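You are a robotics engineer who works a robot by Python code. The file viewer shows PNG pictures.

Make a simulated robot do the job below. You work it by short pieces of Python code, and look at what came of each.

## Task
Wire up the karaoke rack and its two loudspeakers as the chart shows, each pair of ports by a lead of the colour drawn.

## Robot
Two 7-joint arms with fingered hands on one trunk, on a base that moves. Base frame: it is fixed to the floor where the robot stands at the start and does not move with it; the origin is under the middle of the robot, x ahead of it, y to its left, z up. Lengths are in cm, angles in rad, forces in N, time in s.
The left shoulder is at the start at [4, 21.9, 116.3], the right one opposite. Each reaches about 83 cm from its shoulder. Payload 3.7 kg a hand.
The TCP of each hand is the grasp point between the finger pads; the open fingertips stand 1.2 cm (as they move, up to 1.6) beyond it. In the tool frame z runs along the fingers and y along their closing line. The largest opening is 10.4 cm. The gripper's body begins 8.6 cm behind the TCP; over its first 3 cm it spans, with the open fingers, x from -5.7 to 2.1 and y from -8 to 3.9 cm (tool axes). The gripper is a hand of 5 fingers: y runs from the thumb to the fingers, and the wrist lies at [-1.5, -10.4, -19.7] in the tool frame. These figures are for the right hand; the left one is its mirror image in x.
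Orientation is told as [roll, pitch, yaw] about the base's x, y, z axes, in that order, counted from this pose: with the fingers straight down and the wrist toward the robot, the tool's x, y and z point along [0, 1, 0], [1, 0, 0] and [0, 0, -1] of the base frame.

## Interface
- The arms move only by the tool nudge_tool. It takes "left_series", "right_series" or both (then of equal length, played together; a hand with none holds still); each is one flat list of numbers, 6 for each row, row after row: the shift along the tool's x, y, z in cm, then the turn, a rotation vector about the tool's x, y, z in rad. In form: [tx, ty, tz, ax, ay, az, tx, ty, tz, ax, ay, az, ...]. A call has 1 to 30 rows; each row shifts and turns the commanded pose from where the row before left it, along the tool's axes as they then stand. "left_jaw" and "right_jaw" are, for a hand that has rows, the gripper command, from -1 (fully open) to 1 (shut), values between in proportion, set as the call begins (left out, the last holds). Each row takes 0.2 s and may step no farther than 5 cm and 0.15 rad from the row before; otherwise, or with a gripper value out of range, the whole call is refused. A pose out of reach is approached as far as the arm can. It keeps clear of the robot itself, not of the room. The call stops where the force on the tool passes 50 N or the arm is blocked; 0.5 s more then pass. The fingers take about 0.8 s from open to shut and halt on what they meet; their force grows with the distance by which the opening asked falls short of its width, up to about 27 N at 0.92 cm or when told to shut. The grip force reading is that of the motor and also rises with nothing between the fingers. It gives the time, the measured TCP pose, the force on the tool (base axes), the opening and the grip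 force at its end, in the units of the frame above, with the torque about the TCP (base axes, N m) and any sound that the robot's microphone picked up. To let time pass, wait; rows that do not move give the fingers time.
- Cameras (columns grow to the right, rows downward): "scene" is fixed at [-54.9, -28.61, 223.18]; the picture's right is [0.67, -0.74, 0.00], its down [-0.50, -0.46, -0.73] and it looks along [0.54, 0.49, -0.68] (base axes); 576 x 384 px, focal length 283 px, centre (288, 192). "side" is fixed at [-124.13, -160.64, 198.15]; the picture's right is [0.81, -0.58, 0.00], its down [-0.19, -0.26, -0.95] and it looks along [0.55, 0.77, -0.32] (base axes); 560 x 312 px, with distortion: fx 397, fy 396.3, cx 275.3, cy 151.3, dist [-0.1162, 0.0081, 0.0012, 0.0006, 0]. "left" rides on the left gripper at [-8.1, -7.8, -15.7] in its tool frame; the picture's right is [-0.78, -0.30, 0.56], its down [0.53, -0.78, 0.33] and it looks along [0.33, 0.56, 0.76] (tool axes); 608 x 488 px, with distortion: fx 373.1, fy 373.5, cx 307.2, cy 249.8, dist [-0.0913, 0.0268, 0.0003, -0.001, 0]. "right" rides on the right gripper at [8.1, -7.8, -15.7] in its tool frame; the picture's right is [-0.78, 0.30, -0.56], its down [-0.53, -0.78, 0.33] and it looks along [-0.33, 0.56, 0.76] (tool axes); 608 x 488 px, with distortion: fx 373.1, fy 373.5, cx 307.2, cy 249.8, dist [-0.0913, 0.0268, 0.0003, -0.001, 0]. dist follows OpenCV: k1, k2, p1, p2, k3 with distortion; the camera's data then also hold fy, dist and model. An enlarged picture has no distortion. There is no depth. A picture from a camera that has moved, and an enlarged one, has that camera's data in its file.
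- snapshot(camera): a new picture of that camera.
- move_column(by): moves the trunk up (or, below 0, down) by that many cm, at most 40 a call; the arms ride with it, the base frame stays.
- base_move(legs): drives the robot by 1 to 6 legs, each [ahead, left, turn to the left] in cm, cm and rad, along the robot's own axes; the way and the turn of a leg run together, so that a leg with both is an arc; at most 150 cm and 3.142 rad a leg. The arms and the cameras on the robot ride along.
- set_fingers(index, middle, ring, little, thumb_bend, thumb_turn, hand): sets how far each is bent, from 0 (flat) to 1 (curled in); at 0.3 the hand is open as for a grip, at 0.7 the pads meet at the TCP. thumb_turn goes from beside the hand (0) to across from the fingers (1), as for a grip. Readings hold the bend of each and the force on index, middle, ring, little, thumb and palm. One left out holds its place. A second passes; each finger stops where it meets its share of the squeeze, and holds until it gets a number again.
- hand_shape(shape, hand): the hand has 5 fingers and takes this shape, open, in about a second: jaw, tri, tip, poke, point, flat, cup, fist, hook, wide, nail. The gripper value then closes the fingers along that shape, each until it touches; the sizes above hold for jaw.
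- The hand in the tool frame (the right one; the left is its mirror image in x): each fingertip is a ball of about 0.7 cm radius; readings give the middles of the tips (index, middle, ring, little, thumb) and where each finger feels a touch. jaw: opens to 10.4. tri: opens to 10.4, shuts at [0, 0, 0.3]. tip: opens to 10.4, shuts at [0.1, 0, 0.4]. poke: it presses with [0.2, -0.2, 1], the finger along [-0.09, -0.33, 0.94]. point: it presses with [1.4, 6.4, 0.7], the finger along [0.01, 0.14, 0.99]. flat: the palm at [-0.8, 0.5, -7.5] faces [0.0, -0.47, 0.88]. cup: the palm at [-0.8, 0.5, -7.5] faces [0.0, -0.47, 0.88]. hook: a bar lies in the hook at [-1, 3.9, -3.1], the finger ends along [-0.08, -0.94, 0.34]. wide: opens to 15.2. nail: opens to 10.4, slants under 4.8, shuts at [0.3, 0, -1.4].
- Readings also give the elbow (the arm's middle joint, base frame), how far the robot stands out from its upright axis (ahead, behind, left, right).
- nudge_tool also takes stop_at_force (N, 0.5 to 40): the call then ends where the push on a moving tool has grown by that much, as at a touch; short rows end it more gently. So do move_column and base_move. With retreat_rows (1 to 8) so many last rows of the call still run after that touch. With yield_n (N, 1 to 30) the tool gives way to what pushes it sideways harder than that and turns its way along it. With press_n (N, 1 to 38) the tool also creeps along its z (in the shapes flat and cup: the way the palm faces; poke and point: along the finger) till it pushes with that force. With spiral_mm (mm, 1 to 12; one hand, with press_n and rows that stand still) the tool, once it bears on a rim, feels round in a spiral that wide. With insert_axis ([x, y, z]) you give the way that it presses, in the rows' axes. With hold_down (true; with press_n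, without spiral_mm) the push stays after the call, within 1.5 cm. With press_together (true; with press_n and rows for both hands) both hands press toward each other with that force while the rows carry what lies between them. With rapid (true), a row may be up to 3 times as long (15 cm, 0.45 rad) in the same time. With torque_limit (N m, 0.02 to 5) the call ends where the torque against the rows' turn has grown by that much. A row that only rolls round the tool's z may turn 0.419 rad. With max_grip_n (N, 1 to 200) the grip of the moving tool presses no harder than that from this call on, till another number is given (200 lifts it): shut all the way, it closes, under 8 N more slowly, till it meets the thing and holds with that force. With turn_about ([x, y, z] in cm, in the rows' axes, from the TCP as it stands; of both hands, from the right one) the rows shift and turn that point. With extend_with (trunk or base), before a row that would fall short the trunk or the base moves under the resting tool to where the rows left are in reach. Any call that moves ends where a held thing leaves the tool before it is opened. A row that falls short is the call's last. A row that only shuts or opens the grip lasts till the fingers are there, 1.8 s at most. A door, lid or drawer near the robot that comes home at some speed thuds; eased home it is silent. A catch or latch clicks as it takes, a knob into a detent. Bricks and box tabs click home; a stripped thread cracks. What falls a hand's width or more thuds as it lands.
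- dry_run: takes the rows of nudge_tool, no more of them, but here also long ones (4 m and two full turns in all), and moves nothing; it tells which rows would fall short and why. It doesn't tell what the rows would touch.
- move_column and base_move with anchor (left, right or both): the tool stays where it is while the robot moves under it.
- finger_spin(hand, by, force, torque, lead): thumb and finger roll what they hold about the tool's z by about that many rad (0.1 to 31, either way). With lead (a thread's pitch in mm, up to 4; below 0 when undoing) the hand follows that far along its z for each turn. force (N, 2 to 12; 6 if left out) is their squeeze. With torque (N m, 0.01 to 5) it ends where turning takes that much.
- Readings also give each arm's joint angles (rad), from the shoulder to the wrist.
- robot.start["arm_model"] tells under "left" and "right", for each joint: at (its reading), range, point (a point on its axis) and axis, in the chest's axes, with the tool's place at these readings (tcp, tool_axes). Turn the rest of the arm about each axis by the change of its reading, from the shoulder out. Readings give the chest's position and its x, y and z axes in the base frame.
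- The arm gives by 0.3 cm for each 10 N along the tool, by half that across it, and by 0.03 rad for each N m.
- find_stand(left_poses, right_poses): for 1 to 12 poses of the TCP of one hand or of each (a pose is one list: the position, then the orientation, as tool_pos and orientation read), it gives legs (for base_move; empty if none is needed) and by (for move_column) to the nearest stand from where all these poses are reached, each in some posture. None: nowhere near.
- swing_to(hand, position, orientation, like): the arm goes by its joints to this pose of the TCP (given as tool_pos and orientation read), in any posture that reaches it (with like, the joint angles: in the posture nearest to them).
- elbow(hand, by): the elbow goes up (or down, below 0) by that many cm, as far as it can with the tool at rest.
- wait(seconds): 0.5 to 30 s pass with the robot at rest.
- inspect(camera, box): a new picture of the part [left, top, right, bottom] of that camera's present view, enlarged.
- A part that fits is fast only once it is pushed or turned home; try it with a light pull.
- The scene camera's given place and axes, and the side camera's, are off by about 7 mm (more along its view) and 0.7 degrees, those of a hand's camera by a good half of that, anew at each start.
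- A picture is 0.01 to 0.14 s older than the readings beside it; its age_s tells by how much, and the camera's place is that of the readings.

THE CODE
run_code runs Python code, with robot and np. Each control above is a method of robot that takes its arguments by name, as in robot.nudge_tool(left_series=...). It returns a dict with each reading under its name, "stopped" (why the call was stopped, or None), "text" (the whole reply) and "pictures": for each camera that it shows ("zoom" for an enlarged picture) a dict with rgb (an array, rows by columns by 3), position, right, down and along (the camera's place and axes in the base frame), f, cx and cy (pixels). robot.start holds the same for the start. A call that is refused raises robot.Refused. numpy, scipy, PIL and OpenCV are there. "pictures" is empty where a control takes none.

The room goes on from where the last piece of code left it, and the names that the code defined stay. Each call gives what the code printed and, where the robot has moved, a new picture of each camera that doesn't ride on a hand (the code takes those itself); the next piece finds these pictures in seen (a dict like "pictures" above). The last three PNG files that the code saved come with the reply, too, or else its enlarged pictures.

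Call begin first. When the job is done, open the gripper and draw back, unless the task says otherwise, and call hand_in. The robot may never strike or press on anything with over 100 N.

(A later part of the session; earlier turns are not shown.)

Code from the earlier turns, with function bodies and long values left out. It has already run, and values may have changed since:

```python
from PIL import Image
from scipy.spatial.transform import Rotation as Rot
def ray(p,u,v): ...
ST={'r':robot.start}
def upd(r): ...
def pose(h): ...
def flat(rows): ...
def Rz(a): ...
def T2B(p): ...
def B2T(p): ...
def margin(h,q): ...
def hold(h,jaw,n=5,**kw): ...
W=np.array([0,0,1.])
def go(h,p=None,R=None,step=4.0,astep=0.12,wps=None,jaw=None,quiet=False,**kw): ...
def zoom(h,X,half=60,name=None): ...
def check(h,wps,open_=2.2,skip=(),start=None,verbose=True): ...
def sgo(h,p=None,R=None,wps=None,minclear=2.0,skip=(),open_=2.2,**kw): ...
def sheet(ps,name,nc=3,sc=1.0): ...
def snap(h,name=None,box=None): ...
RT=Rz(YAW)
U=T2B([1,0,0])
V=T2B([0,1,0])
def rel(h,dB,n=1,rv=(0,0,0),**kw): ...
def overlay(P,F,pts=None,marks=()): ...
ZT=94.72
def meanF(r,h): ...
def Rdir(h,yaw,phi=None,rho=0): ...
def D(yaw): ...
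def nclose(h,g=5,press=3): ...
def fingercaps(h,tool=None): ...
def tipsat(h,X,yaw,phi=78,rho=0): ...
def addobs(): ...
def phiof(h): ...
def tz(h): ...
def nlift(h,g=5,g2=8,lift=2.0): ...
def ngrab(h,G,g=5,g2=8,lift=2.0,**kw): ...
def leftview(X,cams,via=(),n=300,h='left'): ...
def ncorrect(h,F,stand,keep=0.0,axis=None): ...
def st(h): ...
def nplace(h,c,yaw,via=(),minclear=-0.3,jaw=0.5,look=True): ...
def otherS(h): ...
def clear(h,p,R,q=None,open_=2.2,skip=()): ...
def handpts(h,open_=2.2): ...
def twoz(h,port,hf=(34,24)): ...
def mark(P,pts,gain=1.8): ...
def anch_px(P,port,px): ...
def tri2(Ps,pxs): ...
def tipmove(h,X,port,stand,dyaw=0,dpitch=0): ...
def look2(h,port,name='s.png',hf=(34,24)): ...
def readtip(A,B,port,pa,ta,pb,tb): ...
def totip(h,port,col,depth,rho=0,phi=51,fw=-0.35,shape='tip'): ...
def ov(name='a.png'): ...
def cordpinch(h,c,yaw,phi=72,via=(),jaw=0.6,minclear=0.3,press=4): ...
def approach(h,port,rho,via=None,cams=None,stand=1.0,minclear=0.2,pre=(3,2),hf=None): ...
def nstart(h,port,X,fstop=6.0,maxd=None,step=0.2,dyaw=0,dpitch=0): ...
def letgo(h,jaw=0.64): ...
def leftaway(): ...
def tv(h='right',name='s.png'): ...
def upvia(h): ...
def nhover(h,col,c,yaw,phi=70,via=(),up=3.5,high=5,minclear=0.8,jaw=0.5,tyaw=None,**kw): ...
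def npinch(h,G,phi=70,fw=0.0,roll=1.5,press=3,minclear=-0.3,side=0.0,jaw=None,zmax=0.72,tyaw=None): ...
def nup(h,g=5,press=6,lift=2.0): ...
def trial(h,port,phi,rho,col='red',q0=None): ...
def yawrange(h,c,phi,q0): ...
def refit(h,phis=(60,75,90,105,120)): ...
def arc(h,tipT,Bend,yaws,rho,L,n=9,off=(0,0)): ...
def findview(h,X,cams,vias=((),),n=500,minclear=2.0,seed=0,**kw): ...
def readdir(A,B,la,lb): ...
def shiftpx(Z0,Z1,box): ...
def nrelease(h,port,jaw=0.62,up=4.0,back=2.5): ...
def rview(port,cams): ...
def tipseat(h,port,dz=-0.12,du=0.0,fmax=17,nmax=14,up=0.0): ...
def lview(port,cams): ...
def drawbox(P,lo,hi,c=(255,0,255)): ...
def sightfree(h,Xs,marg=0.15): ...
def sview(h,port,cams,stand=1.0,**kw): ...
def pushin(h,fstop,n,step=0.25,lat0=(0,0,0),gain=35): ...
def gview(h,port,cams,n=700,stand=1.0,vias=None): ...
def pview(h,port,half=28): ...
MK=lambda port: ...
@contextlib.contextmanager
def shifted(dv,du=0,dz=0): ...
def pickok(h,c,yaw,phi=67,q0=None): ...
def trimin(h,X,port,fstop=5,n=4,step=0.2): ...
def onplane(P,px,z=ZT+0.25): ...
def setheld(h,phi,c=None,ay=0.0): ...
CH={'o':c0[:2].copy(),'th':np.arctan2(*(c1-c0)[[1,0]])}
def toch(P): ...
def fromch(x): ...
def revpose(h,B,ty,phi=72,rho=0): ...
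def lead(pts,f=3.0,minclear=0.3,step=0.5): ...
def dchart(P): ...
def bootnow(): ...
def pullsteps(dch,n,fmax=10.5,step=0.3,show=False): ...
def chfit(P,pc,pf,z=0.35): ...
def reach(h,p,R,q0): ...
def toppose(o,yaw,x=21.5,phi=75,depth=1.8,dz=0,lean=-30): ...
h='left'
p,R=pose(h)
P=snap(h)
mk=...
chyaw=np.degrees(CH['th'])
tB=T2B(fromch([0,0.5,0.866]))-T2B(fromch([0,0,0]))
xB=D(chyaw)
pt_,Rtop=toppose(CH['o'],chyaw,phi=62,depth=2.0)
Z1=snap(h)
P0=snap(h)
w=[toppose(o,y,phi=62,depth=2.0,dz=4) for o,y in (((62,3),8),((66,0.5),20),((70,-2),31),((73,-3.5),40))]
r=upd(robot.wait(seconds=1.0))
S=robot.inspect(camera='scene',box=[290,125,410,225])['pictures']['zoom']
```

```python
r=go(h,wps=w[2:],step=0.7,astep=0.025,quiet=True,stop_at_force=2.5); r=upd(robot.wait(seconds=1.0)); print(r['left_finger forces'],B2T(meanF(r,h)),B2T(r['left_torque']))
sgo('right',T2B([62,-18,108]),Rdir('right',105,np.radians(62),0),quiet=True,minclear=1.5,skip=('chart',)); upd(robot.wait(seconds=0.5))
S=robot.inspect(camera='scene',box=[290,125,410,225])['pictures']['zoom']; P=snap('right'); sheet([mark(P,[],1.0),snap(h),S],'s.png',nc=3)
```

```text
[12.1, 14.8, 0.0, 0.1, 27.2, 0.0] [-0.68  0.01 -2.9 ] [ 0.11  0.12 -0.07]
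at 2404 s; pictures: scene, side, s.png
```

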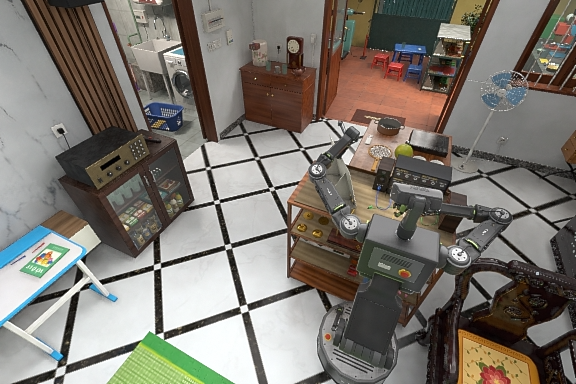

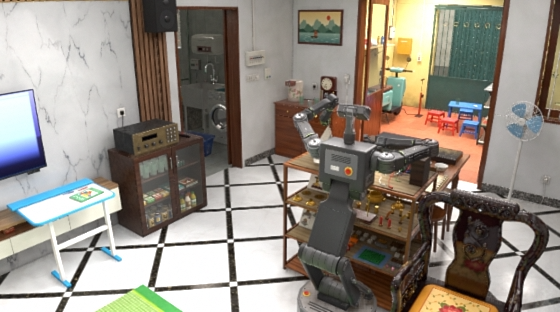

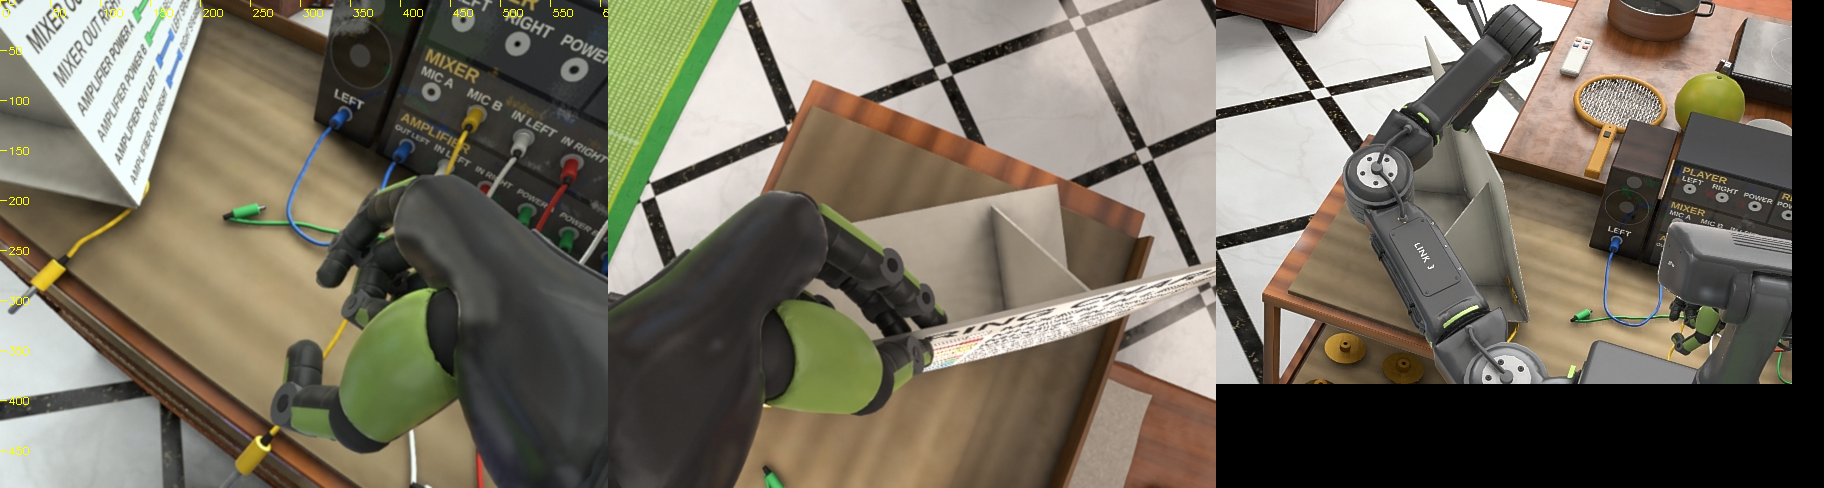

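```python
from scipy.optimize import least_squares
Pl=snap('left')
def rayd(P,px,X):
    o,d=ray(P,*px); d=d/np.linalg.norm(d); v=X-o; return v-d*(v@d)
def lined(P,px,X0,X1):
    o,d=ray(P,*px); n=np.cross(d,X1-X0); return (X0-o)@n/np.linalg.norm(n)
gch=np.array([21.5,14.4,24.7]); gB=pose('left')[0]+pose('left')[1]@np.array([0,-0.1,0.0])
def SP(x): 
    R=RT@Rz(x[0])@Rot.from_rotvec([x[1],x[2],0]).as_matrix(); return lambda c: gB+x[3:6]+R@(np.array(c,float)-gch)
def resid(x):
    f=SP(x); return np.r_[rayd(P,(140,207),f([0,0,0.3])),lined(P,(203,10),f([0,0,.3]),f([43,0,.3])),lined(P,(5,28),f([0,0,.3]),f([0,15.25,26.4])),lined(P,(5,176),f([0,0,.2]),f([0,19.8,.2])),rayd(Pl,(449,185),f([43,19.8,0.3])),lined(Pl,(602,270),f([0,15.25,26.4]),f([43,15.25,26.4])),x[3:6]*0.5]
s=least_squares(resid,[0.7,0.25,0,0,0,0]); f=SP(s.x); print(np.degrees(s.x[:3]),s.x[3:],s.fun.round(2))
for c in ([0,0,0],[43,0,0],[0,19.8,0],[43,19.8,0]): print(c,B2T(f(c)))
print(onplane(P,(48,275),ZT+0.6),onplane(P,(68,255),ZT+0.6))
```

```text
[33.54 12.79  3.14] [ 0.31 -0.18  0.59] [ 0.08  0.1   0.1   0.46 -0.02 -0.27 -0.24  0.32  0.11 -0.07  0.16 -0.09  0.3 ]
[0, 0, 0] [66.37  1.18 97.92]
[43, 0, 0] [102.01  25.12  95.58]
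[0, 19.8, 0] [ 55.8   17.34 102.3 ]
[43, 19.8, 0] [91.44 41.28 99.96]
[57.41  3.9  95.32] [59.76  4.19 95.32]
at 2405 s; pictures: none, as the robot has not moved
```

```python
r=rel(h,W*2.5,5); print(B2T(meanF(upd(robot.wait(seconds=0.5)),h)))
p,R=pose(h); R1=Rot.from_rotvec(W*np.radians(5)).as_matrix()@R
w=[(p+U*3.5-V*3,R1)]; check(h,w,skip=('tips','chart'))
r=go(h,wps=w,step=0.5,astep=0.02,quiet=True,stop_at_force=2.5); r=upd(robot.wait(seconds=1.5)); print(r['left_finger forces'],B2T(meanF(r,h)),B2T(r['left_torque']))
P=snap('right'); Pl=snap(h); sheet([mark(P,[],1.0),mark(Pl,[],1.0)],'s.png',nc=2)
```

```text
[-0.31 -0.07 -2.89]
check left clear (24.2, 'spkL', 'hand', 9) margin 0.18 err 0.00 q [ 2.16  0.67 -1.86  1.03 -1.67  1.83 -0.31]
[12.1, 13.9, 0.0, 0.0, 25.3, 0.1] [-0.35  0.03 -3.14] [0.12 0.04 0.01]
at 2411 s; pictures: scene, side, s.png
```

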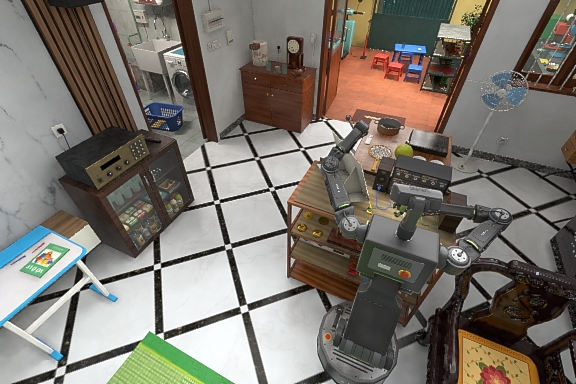

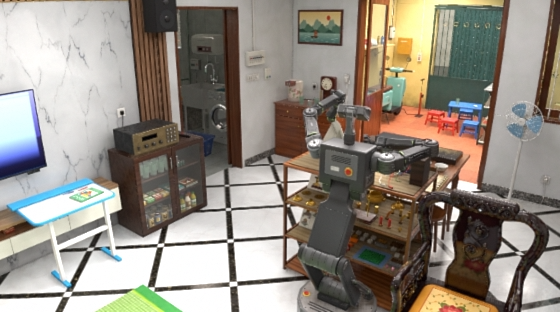

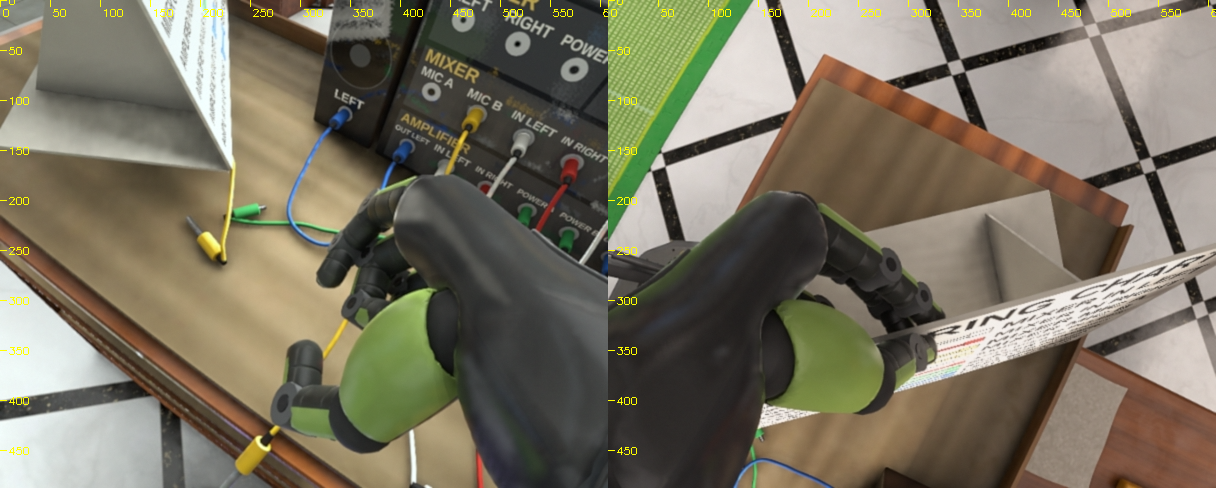

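```python
gB=pose('left')[0]+pose('left')[1]@np.array([0,-0.1,0.0])
def resid(x):
    f=SP(x); return np.r_[rayd(P,(232,168),f([0,0,0.3])),lined(P,(222,5),f([0,0,.3]),f([43,0,.3])),lined(P,(163,5),f([0,0,.3]),f([0,15.25,26.4])),lined(P,(5,151),f([0,0,.2]),f([0,19.8,.2])),rayd(Pl,(441,189),f([43,19.8,0.3])),lined(Pl,(602,253),f([0,15.25,26.4]),f([43,15.25,26.4])),x[3:6]*0.5]
s=least_squares(resid,[0.7,0.25,0,0,0,0]); f=SP(s.x); print(np.degrees(s.x[:3]),s.x[3:],s.fun.round(2))
for c in ([0,0,0],[43,0,0],[0,19.8,0],[43,19.8,0]): print(c,B2T(f(c)))
print(onplane(P,(209,243),ZT+0.7),onplane(P,(188,216),ZT+0.6),B2T(gB))
```

```text
[40.9  10.95  4.58] [0.65 0.1  0.01] [ 0.22 -0.36 -0.19  0.56 -0.5   0.43 -0.59  0.26  0.05 -0.03  0.32  0.05  0.01]
[0, 0, 0] [ 73.07  -4.51 100.55]
[43, 0, 0] [105.25  23.8   97.14]
[0, 19.8, 0] [ 60.45  10.29 104.31]
[43, 19.8, 0] [ 92.64  38.6  100.9 ]
[68.3  -4.95 95.42] [69.54 -1.21 95.32] [ 83.89  18.25 125.74]
at 2411 s; pictures: none, as the robot has not moved
```

```python
p,R=pose(h); off=p-gB
for tgt in ([81.4,23.3,125.5],[81.0,23.0,121.9],[79.3,24.2,120.9],[77.5,25.4,119.7]):
    r=go(h,wps=[(T2B(tgt)+off,R)],step=0.5,quiet=True,stop_at_force=4.5); s_=r['stopped']; r=upd(robot.wait(seconds=0.7)); print(B2T(r['left_tool_pos']),B2T(meanF(r,h)),B2T(r['left_torque']),s_ or '')
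    if s_: break
P=snap('right'); Pl=snap(h); sheet([mark(P,[],1.0),mark(Pl,[],1.0)],'s.png',nc=2)
```

```text
[ 81.4   23.43 125.63] [ 0.1  -0.52 -3.16] [0.08 0.11 0.  ] 
[ 80.92  22.96 121.8 ] [ 0.15 -0.16 -2.71] [ 0.05  0.09 -0.04] 
[ 79.17  24.26 120.76] [-0.16  0.74 -0.58] [0.01 0.01 0.05] 
[ 77.47  25.63 119.68] [-0.    0.61 -0.89] [ 0.04 -0.    0.05]
at 2422 s; pictures: scene, side, s.png
```

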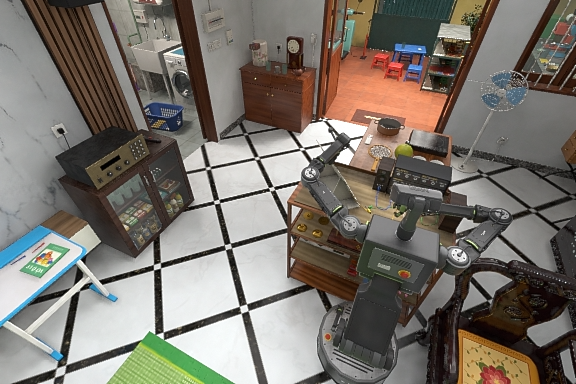

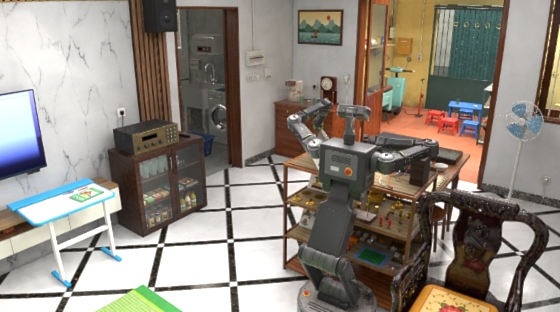

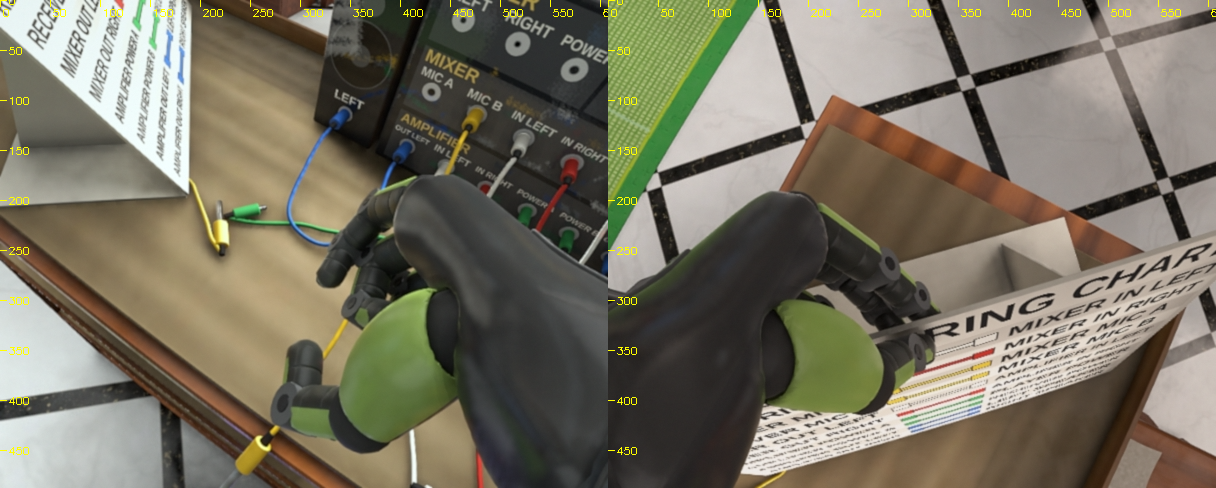

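```python
for k in range(5):
    r=rel(h,-W*0.15+D(131)*0.1); r=upd(robot.wait(seconds=0.5)); print(B2T(meanF(r,h)))
    if meanF(r,h)[2]>1.0: break
P=snap('right'); Z=zoom('right',T2B([70,-3.5,95.3]),50); sheet([mark(P,[],1.0),mark(Z,[],1.0)],'s.png',nc=2)
```

```text
[ 0.6   0.55 -0.09]
[ 0.1  -0.44  3.11]
at 2424 s; pictures: scene, side, s.png
```

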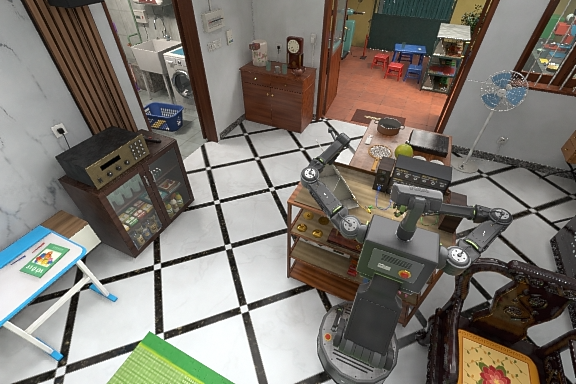

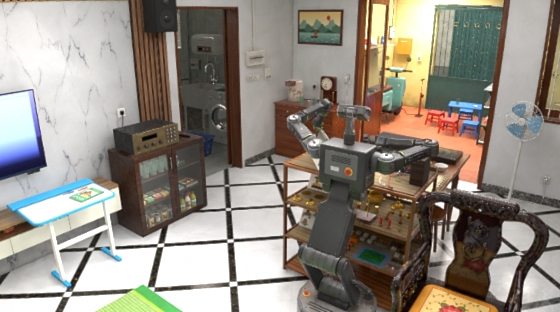

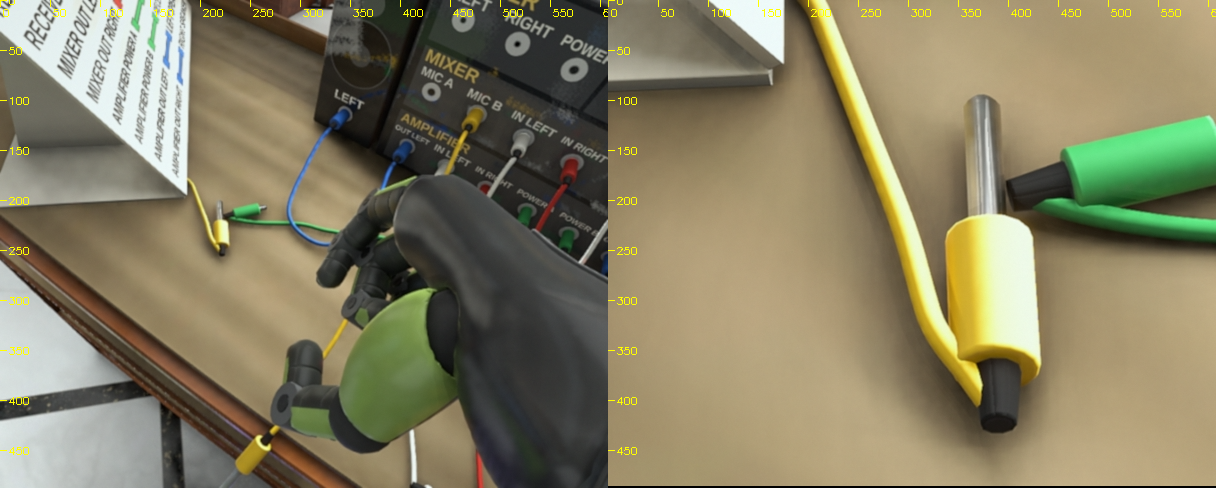

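```python
chfit(P,(187,193),(188,3),z=0.5); chyaw=np.degrees(CH['th'])
tB=T2B(fromch([0,0.5,0.866]))-T2B(fromch([0,0,0])); xB=D(chyaw); yB=D(chyaw+90); nB=np.cross(xB,tB)
r=rel(h,W*0.08); r=hold(h,0.3,n=4,max_grip_n=200); r=rel(h,tB*6,4); upd(robot.wait(seconds=0.5)); p,R=pose(h)
Rg=Rdir(h,chyaw-90+8,np.radians(58)); pg=T2B(fromch([22,16.5,1.1]))-Rg@np.array([-0.45,0,0.45])
w=[(T2B(fromch([16,29,33])),Rdir(h,chyaw-30,np.radians(58),-22)),(T2B(fromch([18,33,20])),Rdir(h,chyaw-65,np.radians(58),-8)),(pg+W*6+yB*8,Rg)]
c=check(h,w,open_=3); c=check(h,w+[(pg,Rg)],open_=4.6,skip=('tips','table'))
```

```text
chart [71.7  1. ] 42.8
check left clear (5.2, 'chart', 'tip', 1) margin 0.02 err 0.18 q [ 1.17  1.68 -1.34  1.67 -1.87  0.61 -1.9 ]
check left clear (2.9, 'chart', 'cam', 49) margin 0.02 err 0.18 q [ 1.01  1.46 -1.28  1.65 -2.23  0.61 -1.53]
at 2429 s; pictures: scene, side
```

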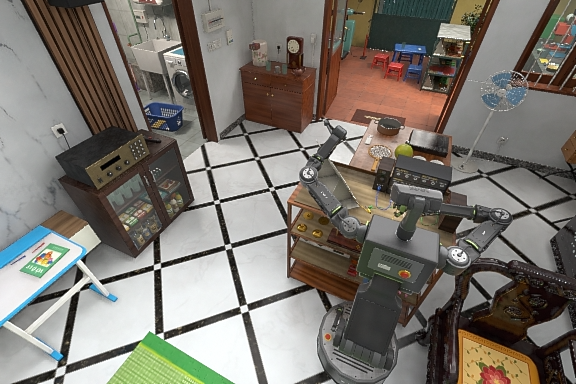

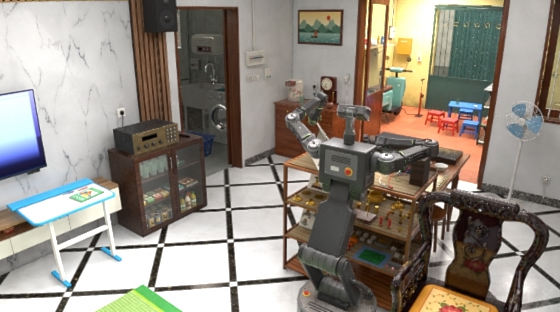

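```python
best=None
for v1 in ((20,27,32),(24,28,32),(18,26,33)):
  for dy,phi,rho in ((-30,50,-30),(-45,55,-25),(-50,50,-20),(-25,45,-30)):
    w=[(T2B(fromch(v1)),Rdir(h,chyaw+dy,np.radians(phi),rho)),(T2B(fromch([20,31,20])),Rdir(h,chyaw-68,np.radians(55),-10)),(pg+W*6+yB*8,Rg)]
    c=check(h,w,open_=3,verbose=False); sc=min(c['margin'],0.3)*10+min(c['clear'][0],4)-c['err']*10
    if best is None or sc>best[0]: best=(sc,w,c['margin'],c['clear'],v1,dy,phi,rho)
print(best[2:]); sgo(h,wps=best[1],open_=3,quiet=True,step=2.5,astep=0.08)
upd(robot.hand_shape(shape='tip',hand=h)); hold(h,-0.8,n=5,max_grip_n=200); r=upd(robot.wait(seconds=0.5)); print(r['left_fingertips'])
Pl=snap(h); mk=[(T2B(fromch([x,19.8,0.3])),(0,255,255)) for x in (10,17,22,27,34,43)]+[(T2B(fromch([x,16.5,0.3])),(255,0,255)) for x in (17.2,26.8)]
Image.fromarray(mark(Pl,mk,1.0)['rgb'] if isinstance(mark(Pl,mk,1.0),dict) else np.array(mark(Pl,mk,1.0))).save('s.png')
```

```text
(0.16893969570183387, (5.5, 'chart', 'tip', 1), (24, 28, 32), -30, 50, -30)
[[0.03, 5.36, 0.42], [0.88, -0.39, -4.68], [2.54, -0.73, -5.58], [3.63, -0.73, -6.19], [0.02, -5.48, 0.28]]
at 2437 s; pictures: scene, side, s.png
```

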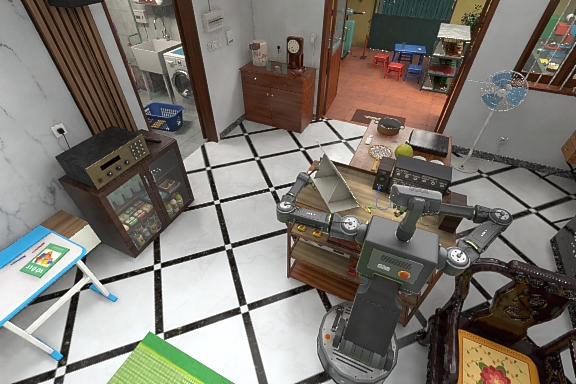

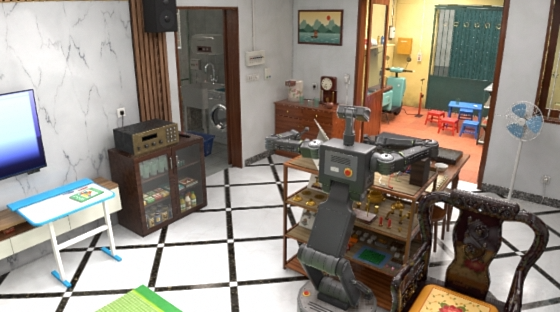

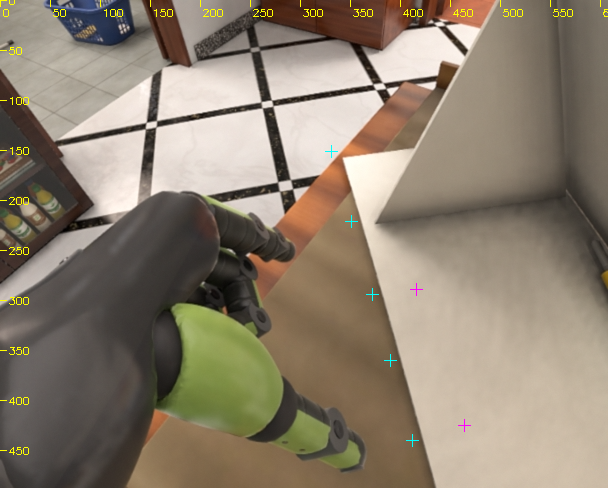

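```python
Rg=Rdir(h,chyaw-90+4,np.radians(58),0.8); pg=T2B(fromch([22,15.8,1.1]))-Rg@np.array([0.0,0,0.35])
check(h,[(pg+W*2+yB*1.5,Rg),(pg,Rg)],open_=5.4,skip=('tips','table'))
sgo(h,wps=[(pg+W*2+yB*1.5,Rg),(pg+W*0.8,Rg)],open_=5.4,skip=('tips','table'),minclear=1.0,quiet=True,step=1.5)
r=rel(h,-W*1.7,6,stop_at_force=3); tz(h)
r=upd(robot.nudge_tool(left_series=flat([[0]*6]*8),press_n=24,insert_axis=[float(x) for x in Rg.T@(-W)],hold_down=True)); r=upd(robot.wait(seconds=0.5)); tz(h); print(r['left_fingertips'],B2T(r['left_torque']))
sheet([snap(h),snap('right')],'s.png',nc=2)
```

```text
check left clear (2.4, 'chart', 'cam', 49) margin 0.70 err 0.00 q [ 1.3   1.45 -1.59  1.62 -2.16  0.55 -1.62]
  tips z-ZT [0.78 0.76] F [-0.4  1.   0.3] [0.1, 0.0, 0.0, 0.0, 1.5, 0.0] [None, None, None, None, [0.57, -5.93, 0.81]]
  tips z-ZT [0.4  0.63] F [-1.1  5.2 23.4] [8.9, 0.0, 0.1, 0.0, 13.8, 0.0] [[0.21, 5.36, 0.88], None, None, None, [-0.01, -6.31, 0.79]]
[[-0.17, 5.08, 0.53], [0.93, -0.35, -5.21], [2.51, -0.7, -6.01], [3.59, -0.69, -6.54], [-0.5, -5.55, 0.31]] [-0.27  0.25 -0.15]
at 2444 s; pictures: scene, side, s.png
```

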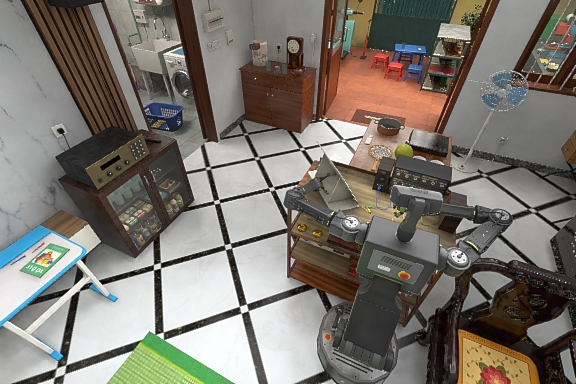

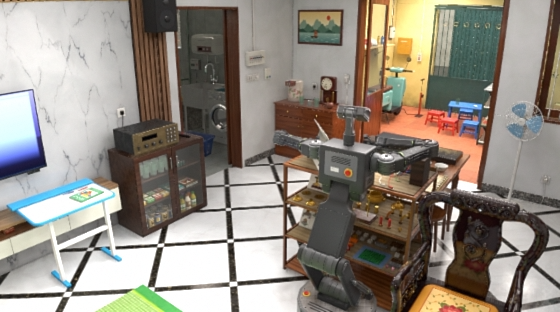

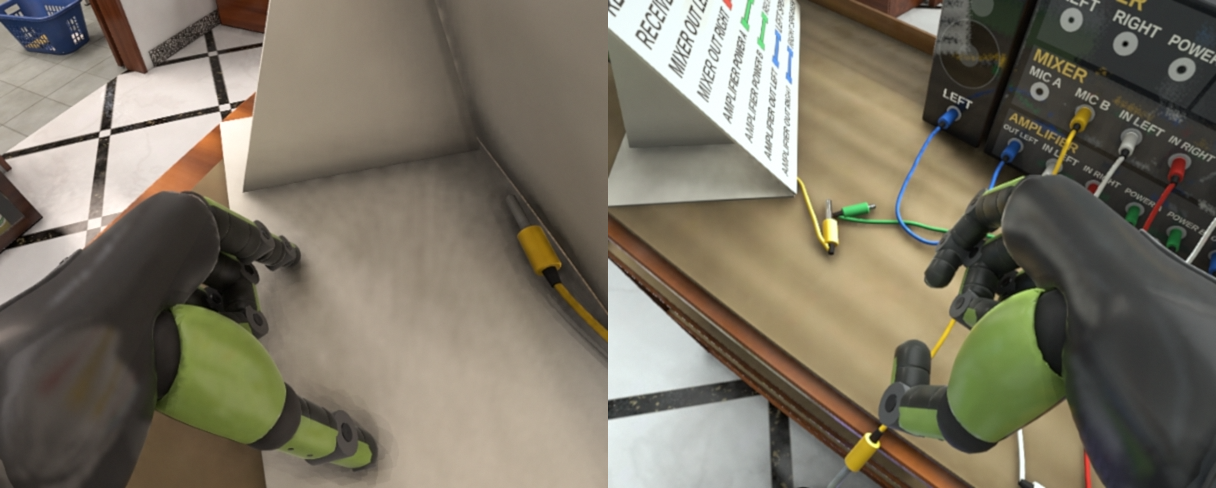

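```python
h='right'; c0=onplane(Z,(384,290),ZT+0.7); c1=onplane(Z,(374,100),ZT+0.7); yw=np.degrees(np.arctan2(*(c1-c0)[[1,0]])); print(c0,yw)
G=nhover(h,'yellow',c0[:2],yw,phi=70,via=[],high=4,jaw=0.45,tyaw=yw+14,need=0.2)
sheet([overlay(G['Z'],G),snap(h)],'s.png',nc=2); print(margin(h,np.array(ST['r']['right_joint angles'])))
```

```text
[69.9  -5.07 95.42] 41.89841955474828
yellow c [69.81 -5.1  95.4 ] yaw 43.6 pitch 3.3 r 0.700 L 2.600 [(0.42, 117)]
0.16043000000000002
at 2447 s; pictures: scene, side, s.png
```

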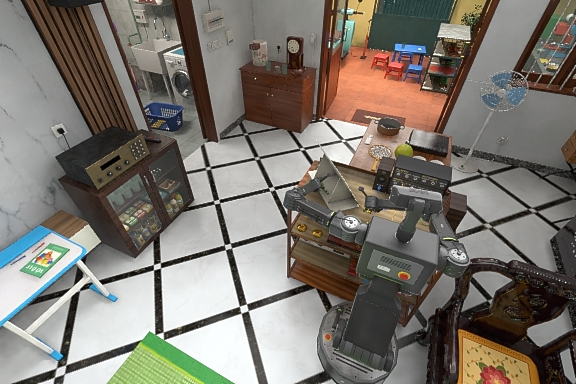

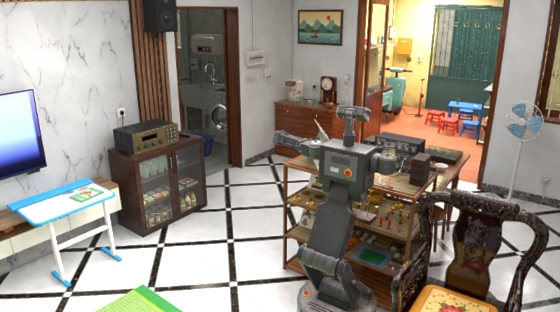

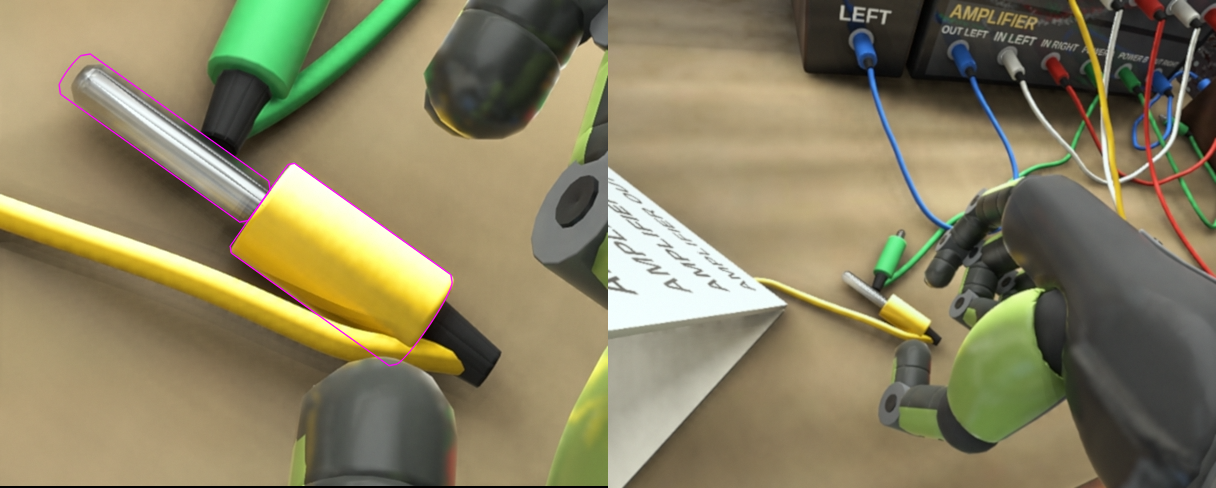

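```python
a,G2=npinch(h,G,phi=70,fw=-0.35,tyaw=57,side=-0.2); r=nclose(h,g=24,press=6); r=rel(h,W*1.0,2); upd(robot.wait(seconds=0.5)); st(h); st('left')
def pinchnow():
    p,R=pose('right'); return toch(B2T(p+R@np.array([0.3,-0.2,-1.4])))[0]
bootnow=pinchnow; print(pinchnow())
sheet([ST['Zd'],zoom(h,pose(h)[0],90)],'s.png',nc=2)
p,R=pose(h)
for c in ((-9,-1,1.8),(-13,0,1.8),(-16,2,1.8),(-18,4,2)):
    print(c,[(y,rho,reach(h,T2B(fromch(c))-Rdir(h,y,np.radians(70),rho)@np.array([0.3,-0.2,-1.4]),Rdir(h,y,np.radians(70),rho),np.array(ST['r']['right_joint angles']))) for y in (50,60) for rho in (0,20,35)])
```

```text
tips z-ZT [0.49 0.51] F [-0.2  0.2  5.2] [0.0, 0.1, 0.0, 0.0, 5.1, 0.0] [None, None, None, None, [-0.22, -2.45, -0.61]]
  closed  [24.7, 0.0, 0.0, 0.1, 24.3, 0.0] 0.79 [0.28 0.57]
   12.0 12.1 [0.36, 0.98, -1.34] [0.25, -1.29, -1.51] F [ 0.6  1.2 -0.7] gf 11.1 w 0.57 [0.74, 1.0, 1.0, 1.0, 0.5, 1.0]
   11.2 12.0 [-0.35, 5.05, 0.57] [-0.77, -5.4, 0.31] F [-3.9  1.1 23.9] gf 3.8 w 9.32 [0.35, 1.0, 1.0, 1.0, 0.16, 0.96]
[-6.13 -2.8   1.17]
(-9, -1, 1.8) [(50, 0, 0.07), (50, 20, 0.25), (50, 35, 0.38), (60, 0, 0.14), (60, 20, 0.3), (60, 35, 0.4)]
(-13, 0, 1.8) [(50, 0, 0.08), (50, 20, 0.29), (50, 35, 0.44), (60, 0, 0.14), (60, 20, 0.34), (60, 35, 0.46)]
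(-16, 2, 1.8) [(50, 0, 0.04), (50, 20, 0.27), (50, 35, 0.43), (60, 0, 0.1), (60, 20, 0.32), (60, 35, 0.47)]
(-18, 4, 2) [(50, 0, -1), (50, 20, 0.23), (50, 35, 0.4), (60, 0, 0.05), (60, 20, 0.28), (60, 35, 0.44)]
at 2458 s; pictures: scene, side, s.png
```

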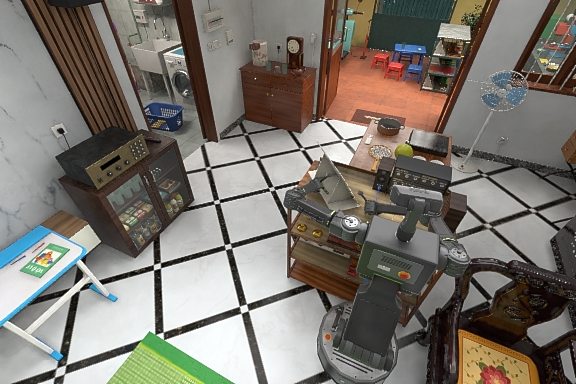

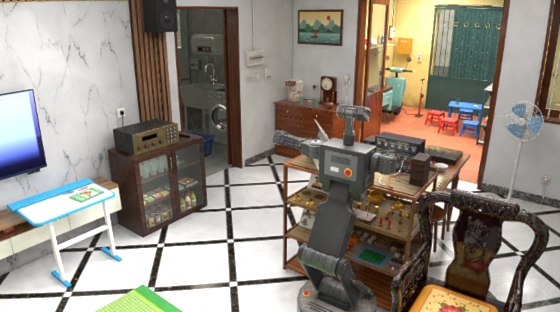

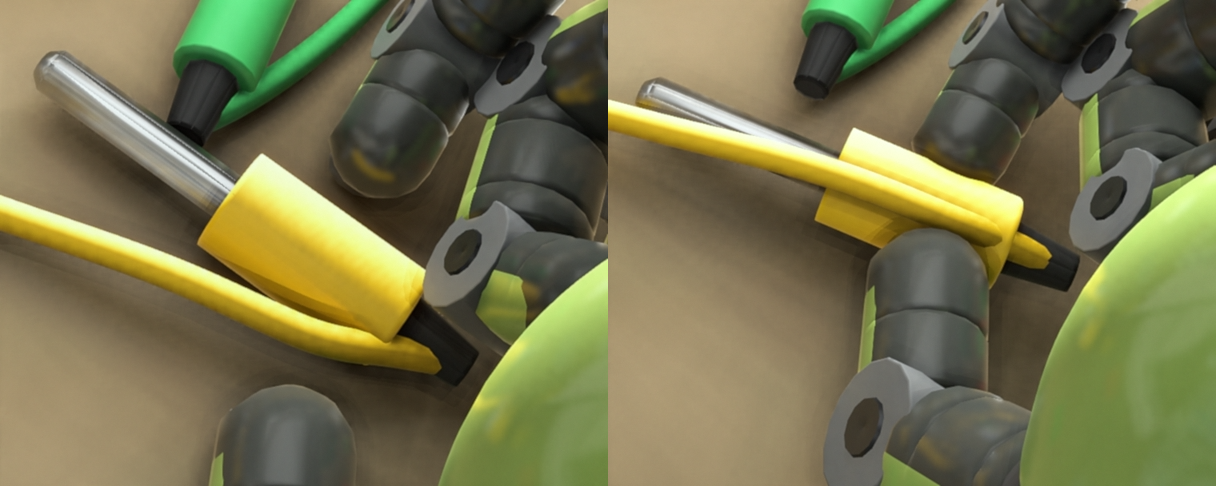

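```python
def ppose(c,y,rho,phi=70):
    R=Rdir('right',y,np.radians(phi),rho); return T2B(fromch(c))-R@np.array([0.3,-0.2,-1.4]),R
w=[ppose((-6.2,-1.3,1.6),52,10),ppose((-6.3,-0.2,1.7),48,16)]
check(h,w,open_=1.3,skip=('tips',))
r=go(h,wps=w,step=0.4,astep=0.03,quiet=True,stop_at_force=5); r=upd(robot.wait(seconds=0.5)); st(h)
pullsteps([-1,0.2,0],12,step=0.45,fmax=12)
P=snap('right'); sheet([snap('left'),P],'s.png',nc=2)
```

```text
check right clear (0.8, 'table', 'hand', 2) margin 0.15 err 0.00 q [ 1.58 -0.25 -1.8   1.4  -1.99  1.46 -0.5 ]
   11.9 12.0 [0.36, 0.98, -1.34] [0.25, -1.29, -1.51] F [ 0.6  0.5 -0.4] gf 11.0 w 0.57 [0.74, 1.0, 1.0, 1.0, 0.5, 1.0]
[-6.6 -0.   1.6] |F| 2.7 [ 1.9  1.7 -0.9] FL [-3.7  1.5 24.7] fing 14.9 14.6 0.39 []
[-6.9  0.1  1.5] |F| 6.0 [ 4.2  4.1 -1.4] FL [-3.5  1.8 24.7] fing 22.2 21.4 0.41 []
[-7.2  0.1  1.5] |F| 7.7 [ 5.4  5.4 -1.4] FL [-3.1  1.  24.7] fing 22.6 21.6 0.4 []
[-7.8  0.2  1.4] |F| 7.3 [ 5.3  4.6 -1.9] FL [-1.4  1.7 24.7] fing 21.9 22.0 0.4 []
[-8.3  0.2  1.5] |F| 8.5 [ 6.2  5.6 -1.6] FL [-3.2 -0.7 25.4] fing 21.6 22.4 0.4 []
[-8.5  0.3  1.7] |F| 8.0 [ 5.6  5.4 -1.9] FL [-2.  -0.2 24. ] fing 21.6 22.4 0.4 []
[-9.3  0.4  1.5] |F| 1.5 [ 0.8  1.3 -0.2] FL [-2.3 -1.1 22.9] fing 14.3 14.3 0.4 []
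[-9.7  0.5  1.4] |F| 1.7 [ 0.9  1.4 -0.2] FL [-2.8 -0.7 24.2] fing 11.9 12.0 0.4 []
[-10.1   0.6   1.5] |F| 0.6 [0.4 0.5 0.1] FL [-2.6 -0.8 24.1] fing 11.8 11.8 0.4 []
[-10.7   0.8   1.5] |F| 1.2 [ 0.5  1.1 -0.1] FL [-1.8 -1.2 24. ] fing 11.9 11.9 0.4 []
[-11.    0.8   1.6] |F| 0.8 [ 0.6  0.5 -0.1] FL [-2.  -1.  23.6] fing 11.7 11.8 0.4 []
[-11.6   0.9   1.6] |F| 1.2 [0.9 0.8 0.2] FL [-1.9 -0.8 23.2] fing 11.8 11.7 0.4 []
at 2478 s; pictures: scene, side, s.png
```

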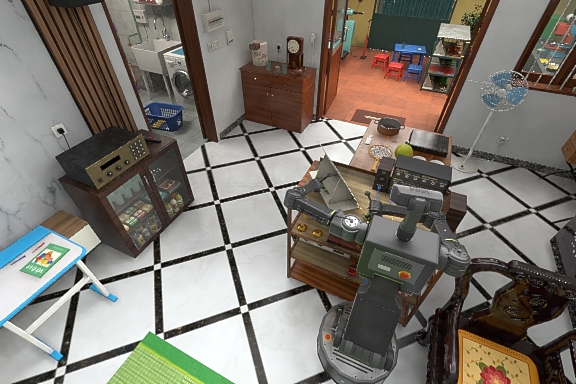

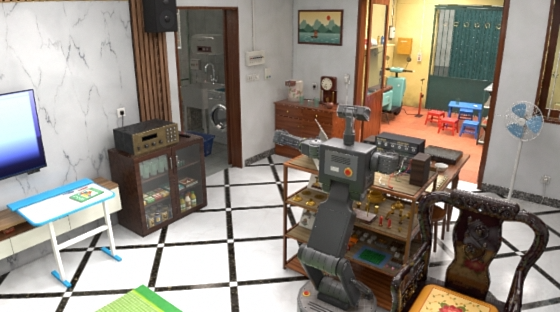

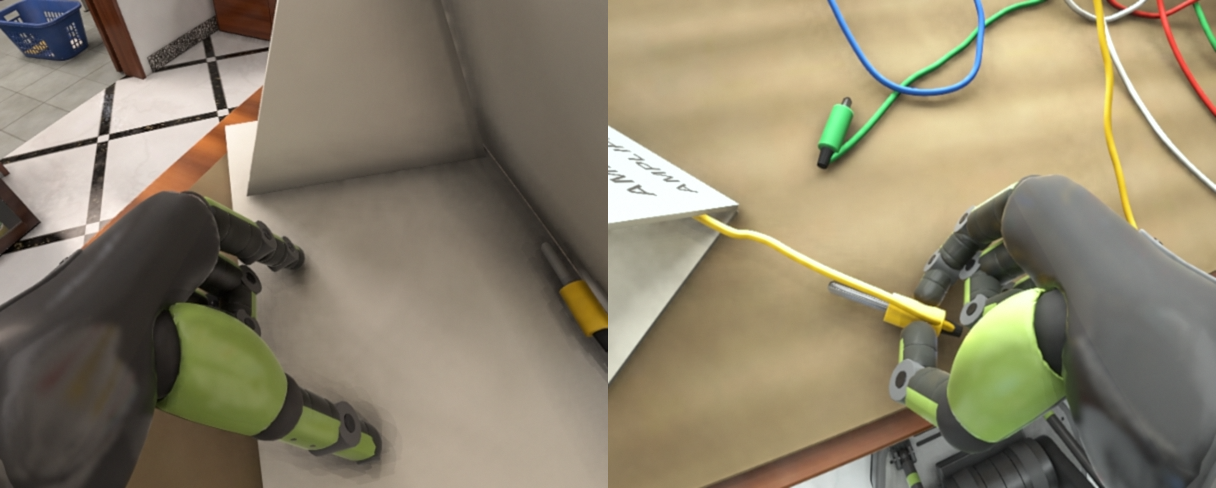

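```python
q=np.array(ST['r']['right_joint angles'])
for c in ((-12,5,7),(-11,9.5,14),(-9,14,22),(-7,18,29),(-4,21,34),(-12,16,26),(-16,18,30)):
    print(c,fromch(c).round(0),[(y,rho,reach(h,*ppose(c,y,rho),q)) for y in (55,80,105) for rho in (0,25,50)])
```

```text
(-12, 5, 7) [ 60.  -4. 102.] [(55, 0, -1), (55, 25, 0.22), (55, 50, 0.42), (80, 0, 0.16), (80, 25, 0.32), (80, 50, 0.38), (105, 0, 0.36), (105, 25, 0.36), (105, 50, 0.26)]
(-11, 9.5, 14) [ 57.   0. 109.] [(55, 0, -1), (55, 25, 0.1), (55, 50, 0.29), (80, 0, 0.06), (80, 25, 0.19), (80, 50, 0.25), (105, 0, 0.24), (105, 25, 0.24), (105, 50, 0.14)]
(-9, 14, 22) [ 56.   5. 117.] [(55, 0, -1), (55, 25, -1), (55, 50, 0.14), (80, 0, -1), (80, 25, 0.05), (80, 50, 0.09), (105, 0, 0.12), (105, 25, 0.08), (105, 50, -1)]
(-7, 18, 29) [ 54.   9. 124.] [(55, 0, -1), (55, 25, -1), (55, 50, -1), (80, 0, -1), (80, 25, -1), (80, 50, -1), (105, 0, -1), (105, 25, -1), (105, 50, -1)]
(-4, 21, 34) [ 55.  14. 129.] [(55, 0, -1), (55, 25, -1), (55, 50, -1), (80, 0, -1), (80, 25, -1), (80, 50, -1), (105, 0, -1), (105, 25, -1), (105, 50, -1)]
(-12, 16, 26) [ 52.   5. 121.] [(55, 0, -1), (55, 25, -1), (55, 50, 0.16), (80, 0, -1), (80, 25, 0.07), (80, 50, 0.11), (105, 0, 0.13), (105, 25, 0.1), (105, 50, -1)]
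(-16, 18, 30) [ 48.   3. 125.] [(55, 0, -1), (55, 25, 0.02), (55, 50, 0.19), (80, 0, -1), (80, 25, 0.1), (80, 50, 0.16), (105, 0, 0.15), (105, 25, 0.13), (105, 50, 0.05)]
at 2478 s; pictures: none, as the robot has not moved
```

```python
def tpose(c,y,rho,phi=70):
    R=Rdir('right',y,np.radians(phi),rho); return T2B(c)-R@np.array([0.3,-0.2,-1.4]),R
wl=[tpose((60.5,-3.5,102),70,20),tpose((58.5,0,109),90,20),tpose((57.5,2,117),98,12),tpose((58,1.5,125),100,10),tpose((60,0,132),100,10),tpose((62,-1,138),100,10)]
for k in range(len(wl)):
    c=check(h,wl[:k+1],open_=1.3,skip=('tips',),verbose=False); print(k,c['clear'],round(c['margin'],2),round(c['err'],2))
for w_ in wl[:3]:
    r=go(h,wps=[w_],step=0.5,astep=0.03,quiet=True,stop_at_force=3); s_=r['stopped']; r=upd(robot.wait(seconds=0.5)); print(pinchnow().round(1),B2T(meanF(r,h)).round(1),r['right_finger forces'][0],s_ or '')
    if s_: break
sheet([snap('left'),snap('right')],'s.png',nc=2)
```

```text
0 (3.4, 'table', 'hand', 2) 0.25 0.0
1 (3.4, 'table', 'hand', 2) 0.23 0.0
2 (3.4, 'table', 'hand', 2) 0.2 0.0
3 (3.4, 'table', 'hand', 2) 0.2 0.0
4 (3.4, 'table', 'hand', 2) 0.2 0.0
5 (3.4, 'table', 'hand', 2) 0.19 0.0
[-11.1   4.5   7.4] [ 0.7  0.  -0.5] 11.6 
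[-10.5   8.2  14.2] [ 1.1  0.3 -1. ] 11.4 
[-9.6 10.5 22.2] [ 0.8  0.2 -1.7] 11.8
at 2491 s; pictures: scene, side, s.png
```

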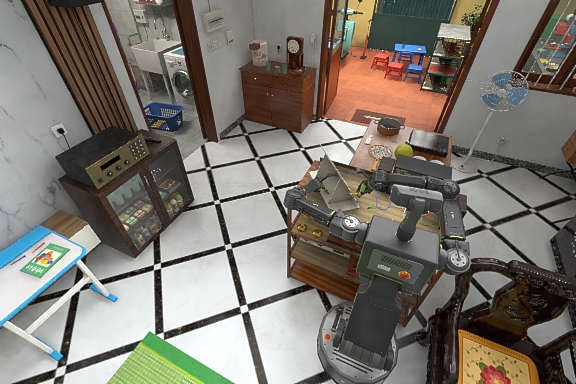

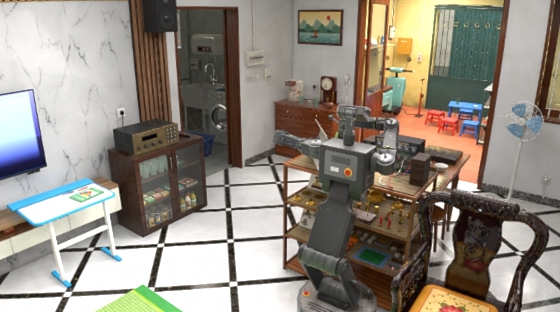

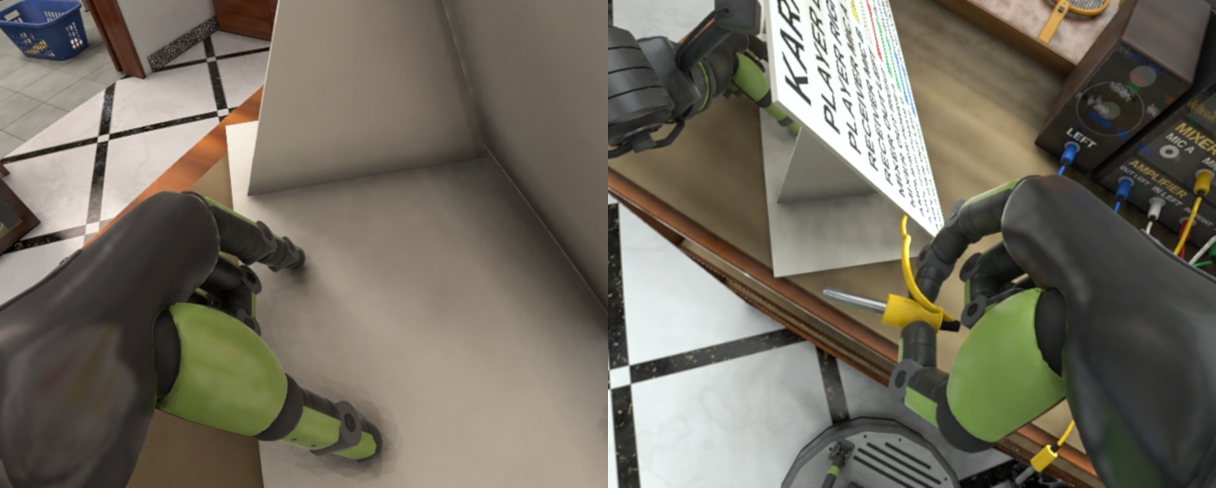

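```python
def leadT(pts,f=3.5):
    for w_ in pts:
        c=check('right',[w_],open_=1.3,skip=('tips',),verbose=False)
        if c['clear'][0]<1.5 or c['err']>0.4: print('unsafe',c['clear'],c['err']); break
        r=go('right',wps=[w_],step=0.5,astep=0.03,quiet=True,stop_at_force=f); s_=r['stopped']; r=upd(robot.wait(seconds=0.5)); F=meanF(r,'right'); print(pinchnow().round(1),B2T(F).round(1),r['right_finger forces'][0],round(c['margin'],2),'FL',B2T(meanF(r,'left')).round(1),s_ or '')
        if s_ or np.linalg.norm(F)>6.5: break
leadT([tpose((57.5,3.5,120),100,10),tpose((57.5,4.5,123),102,8),tpose((58,4.5,126),104,8),tpose((58.5,4.5,129),104,8),tpose((59,4.5,132),104,8)])
S=robot.inspect(camera='scene',box=[300,135,400,215])['pictures']['zoom']; sheet([S,snap('right')],'s.png',nc=2)
```

```text
right t=2492.9 stop: stopped in row 7 (right hand): the force on the tool changed by as much as was asked; the commanded pose now lies on the row's line, as far along as the tool got uvz [ 57.51   3.61 118.34] F(uvz) [ 1.6   0.76 -2.6 ] w 0.3 gf 24.5 q [ 2.11 -0.25 -1.52  1.45 -1.54  1.27 -1.37]
   | stopped in row 7 (right hand): the force on the tool changed by as much as was asked; the commanded pose now lies on the row's line, as far along as the tool got
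[-8.7 11.4 25. ] [ 1.8  0.7 -3.3] 21.6 0.15 FL [-2.4 -0.8 24. ] stopped in row 7 (right hand): the force on the tool changed by as much as was asked; the commanded pose now lies on the row's line, as far along as the tool got
at 2493 s; pictures: scene, side, s.png
```

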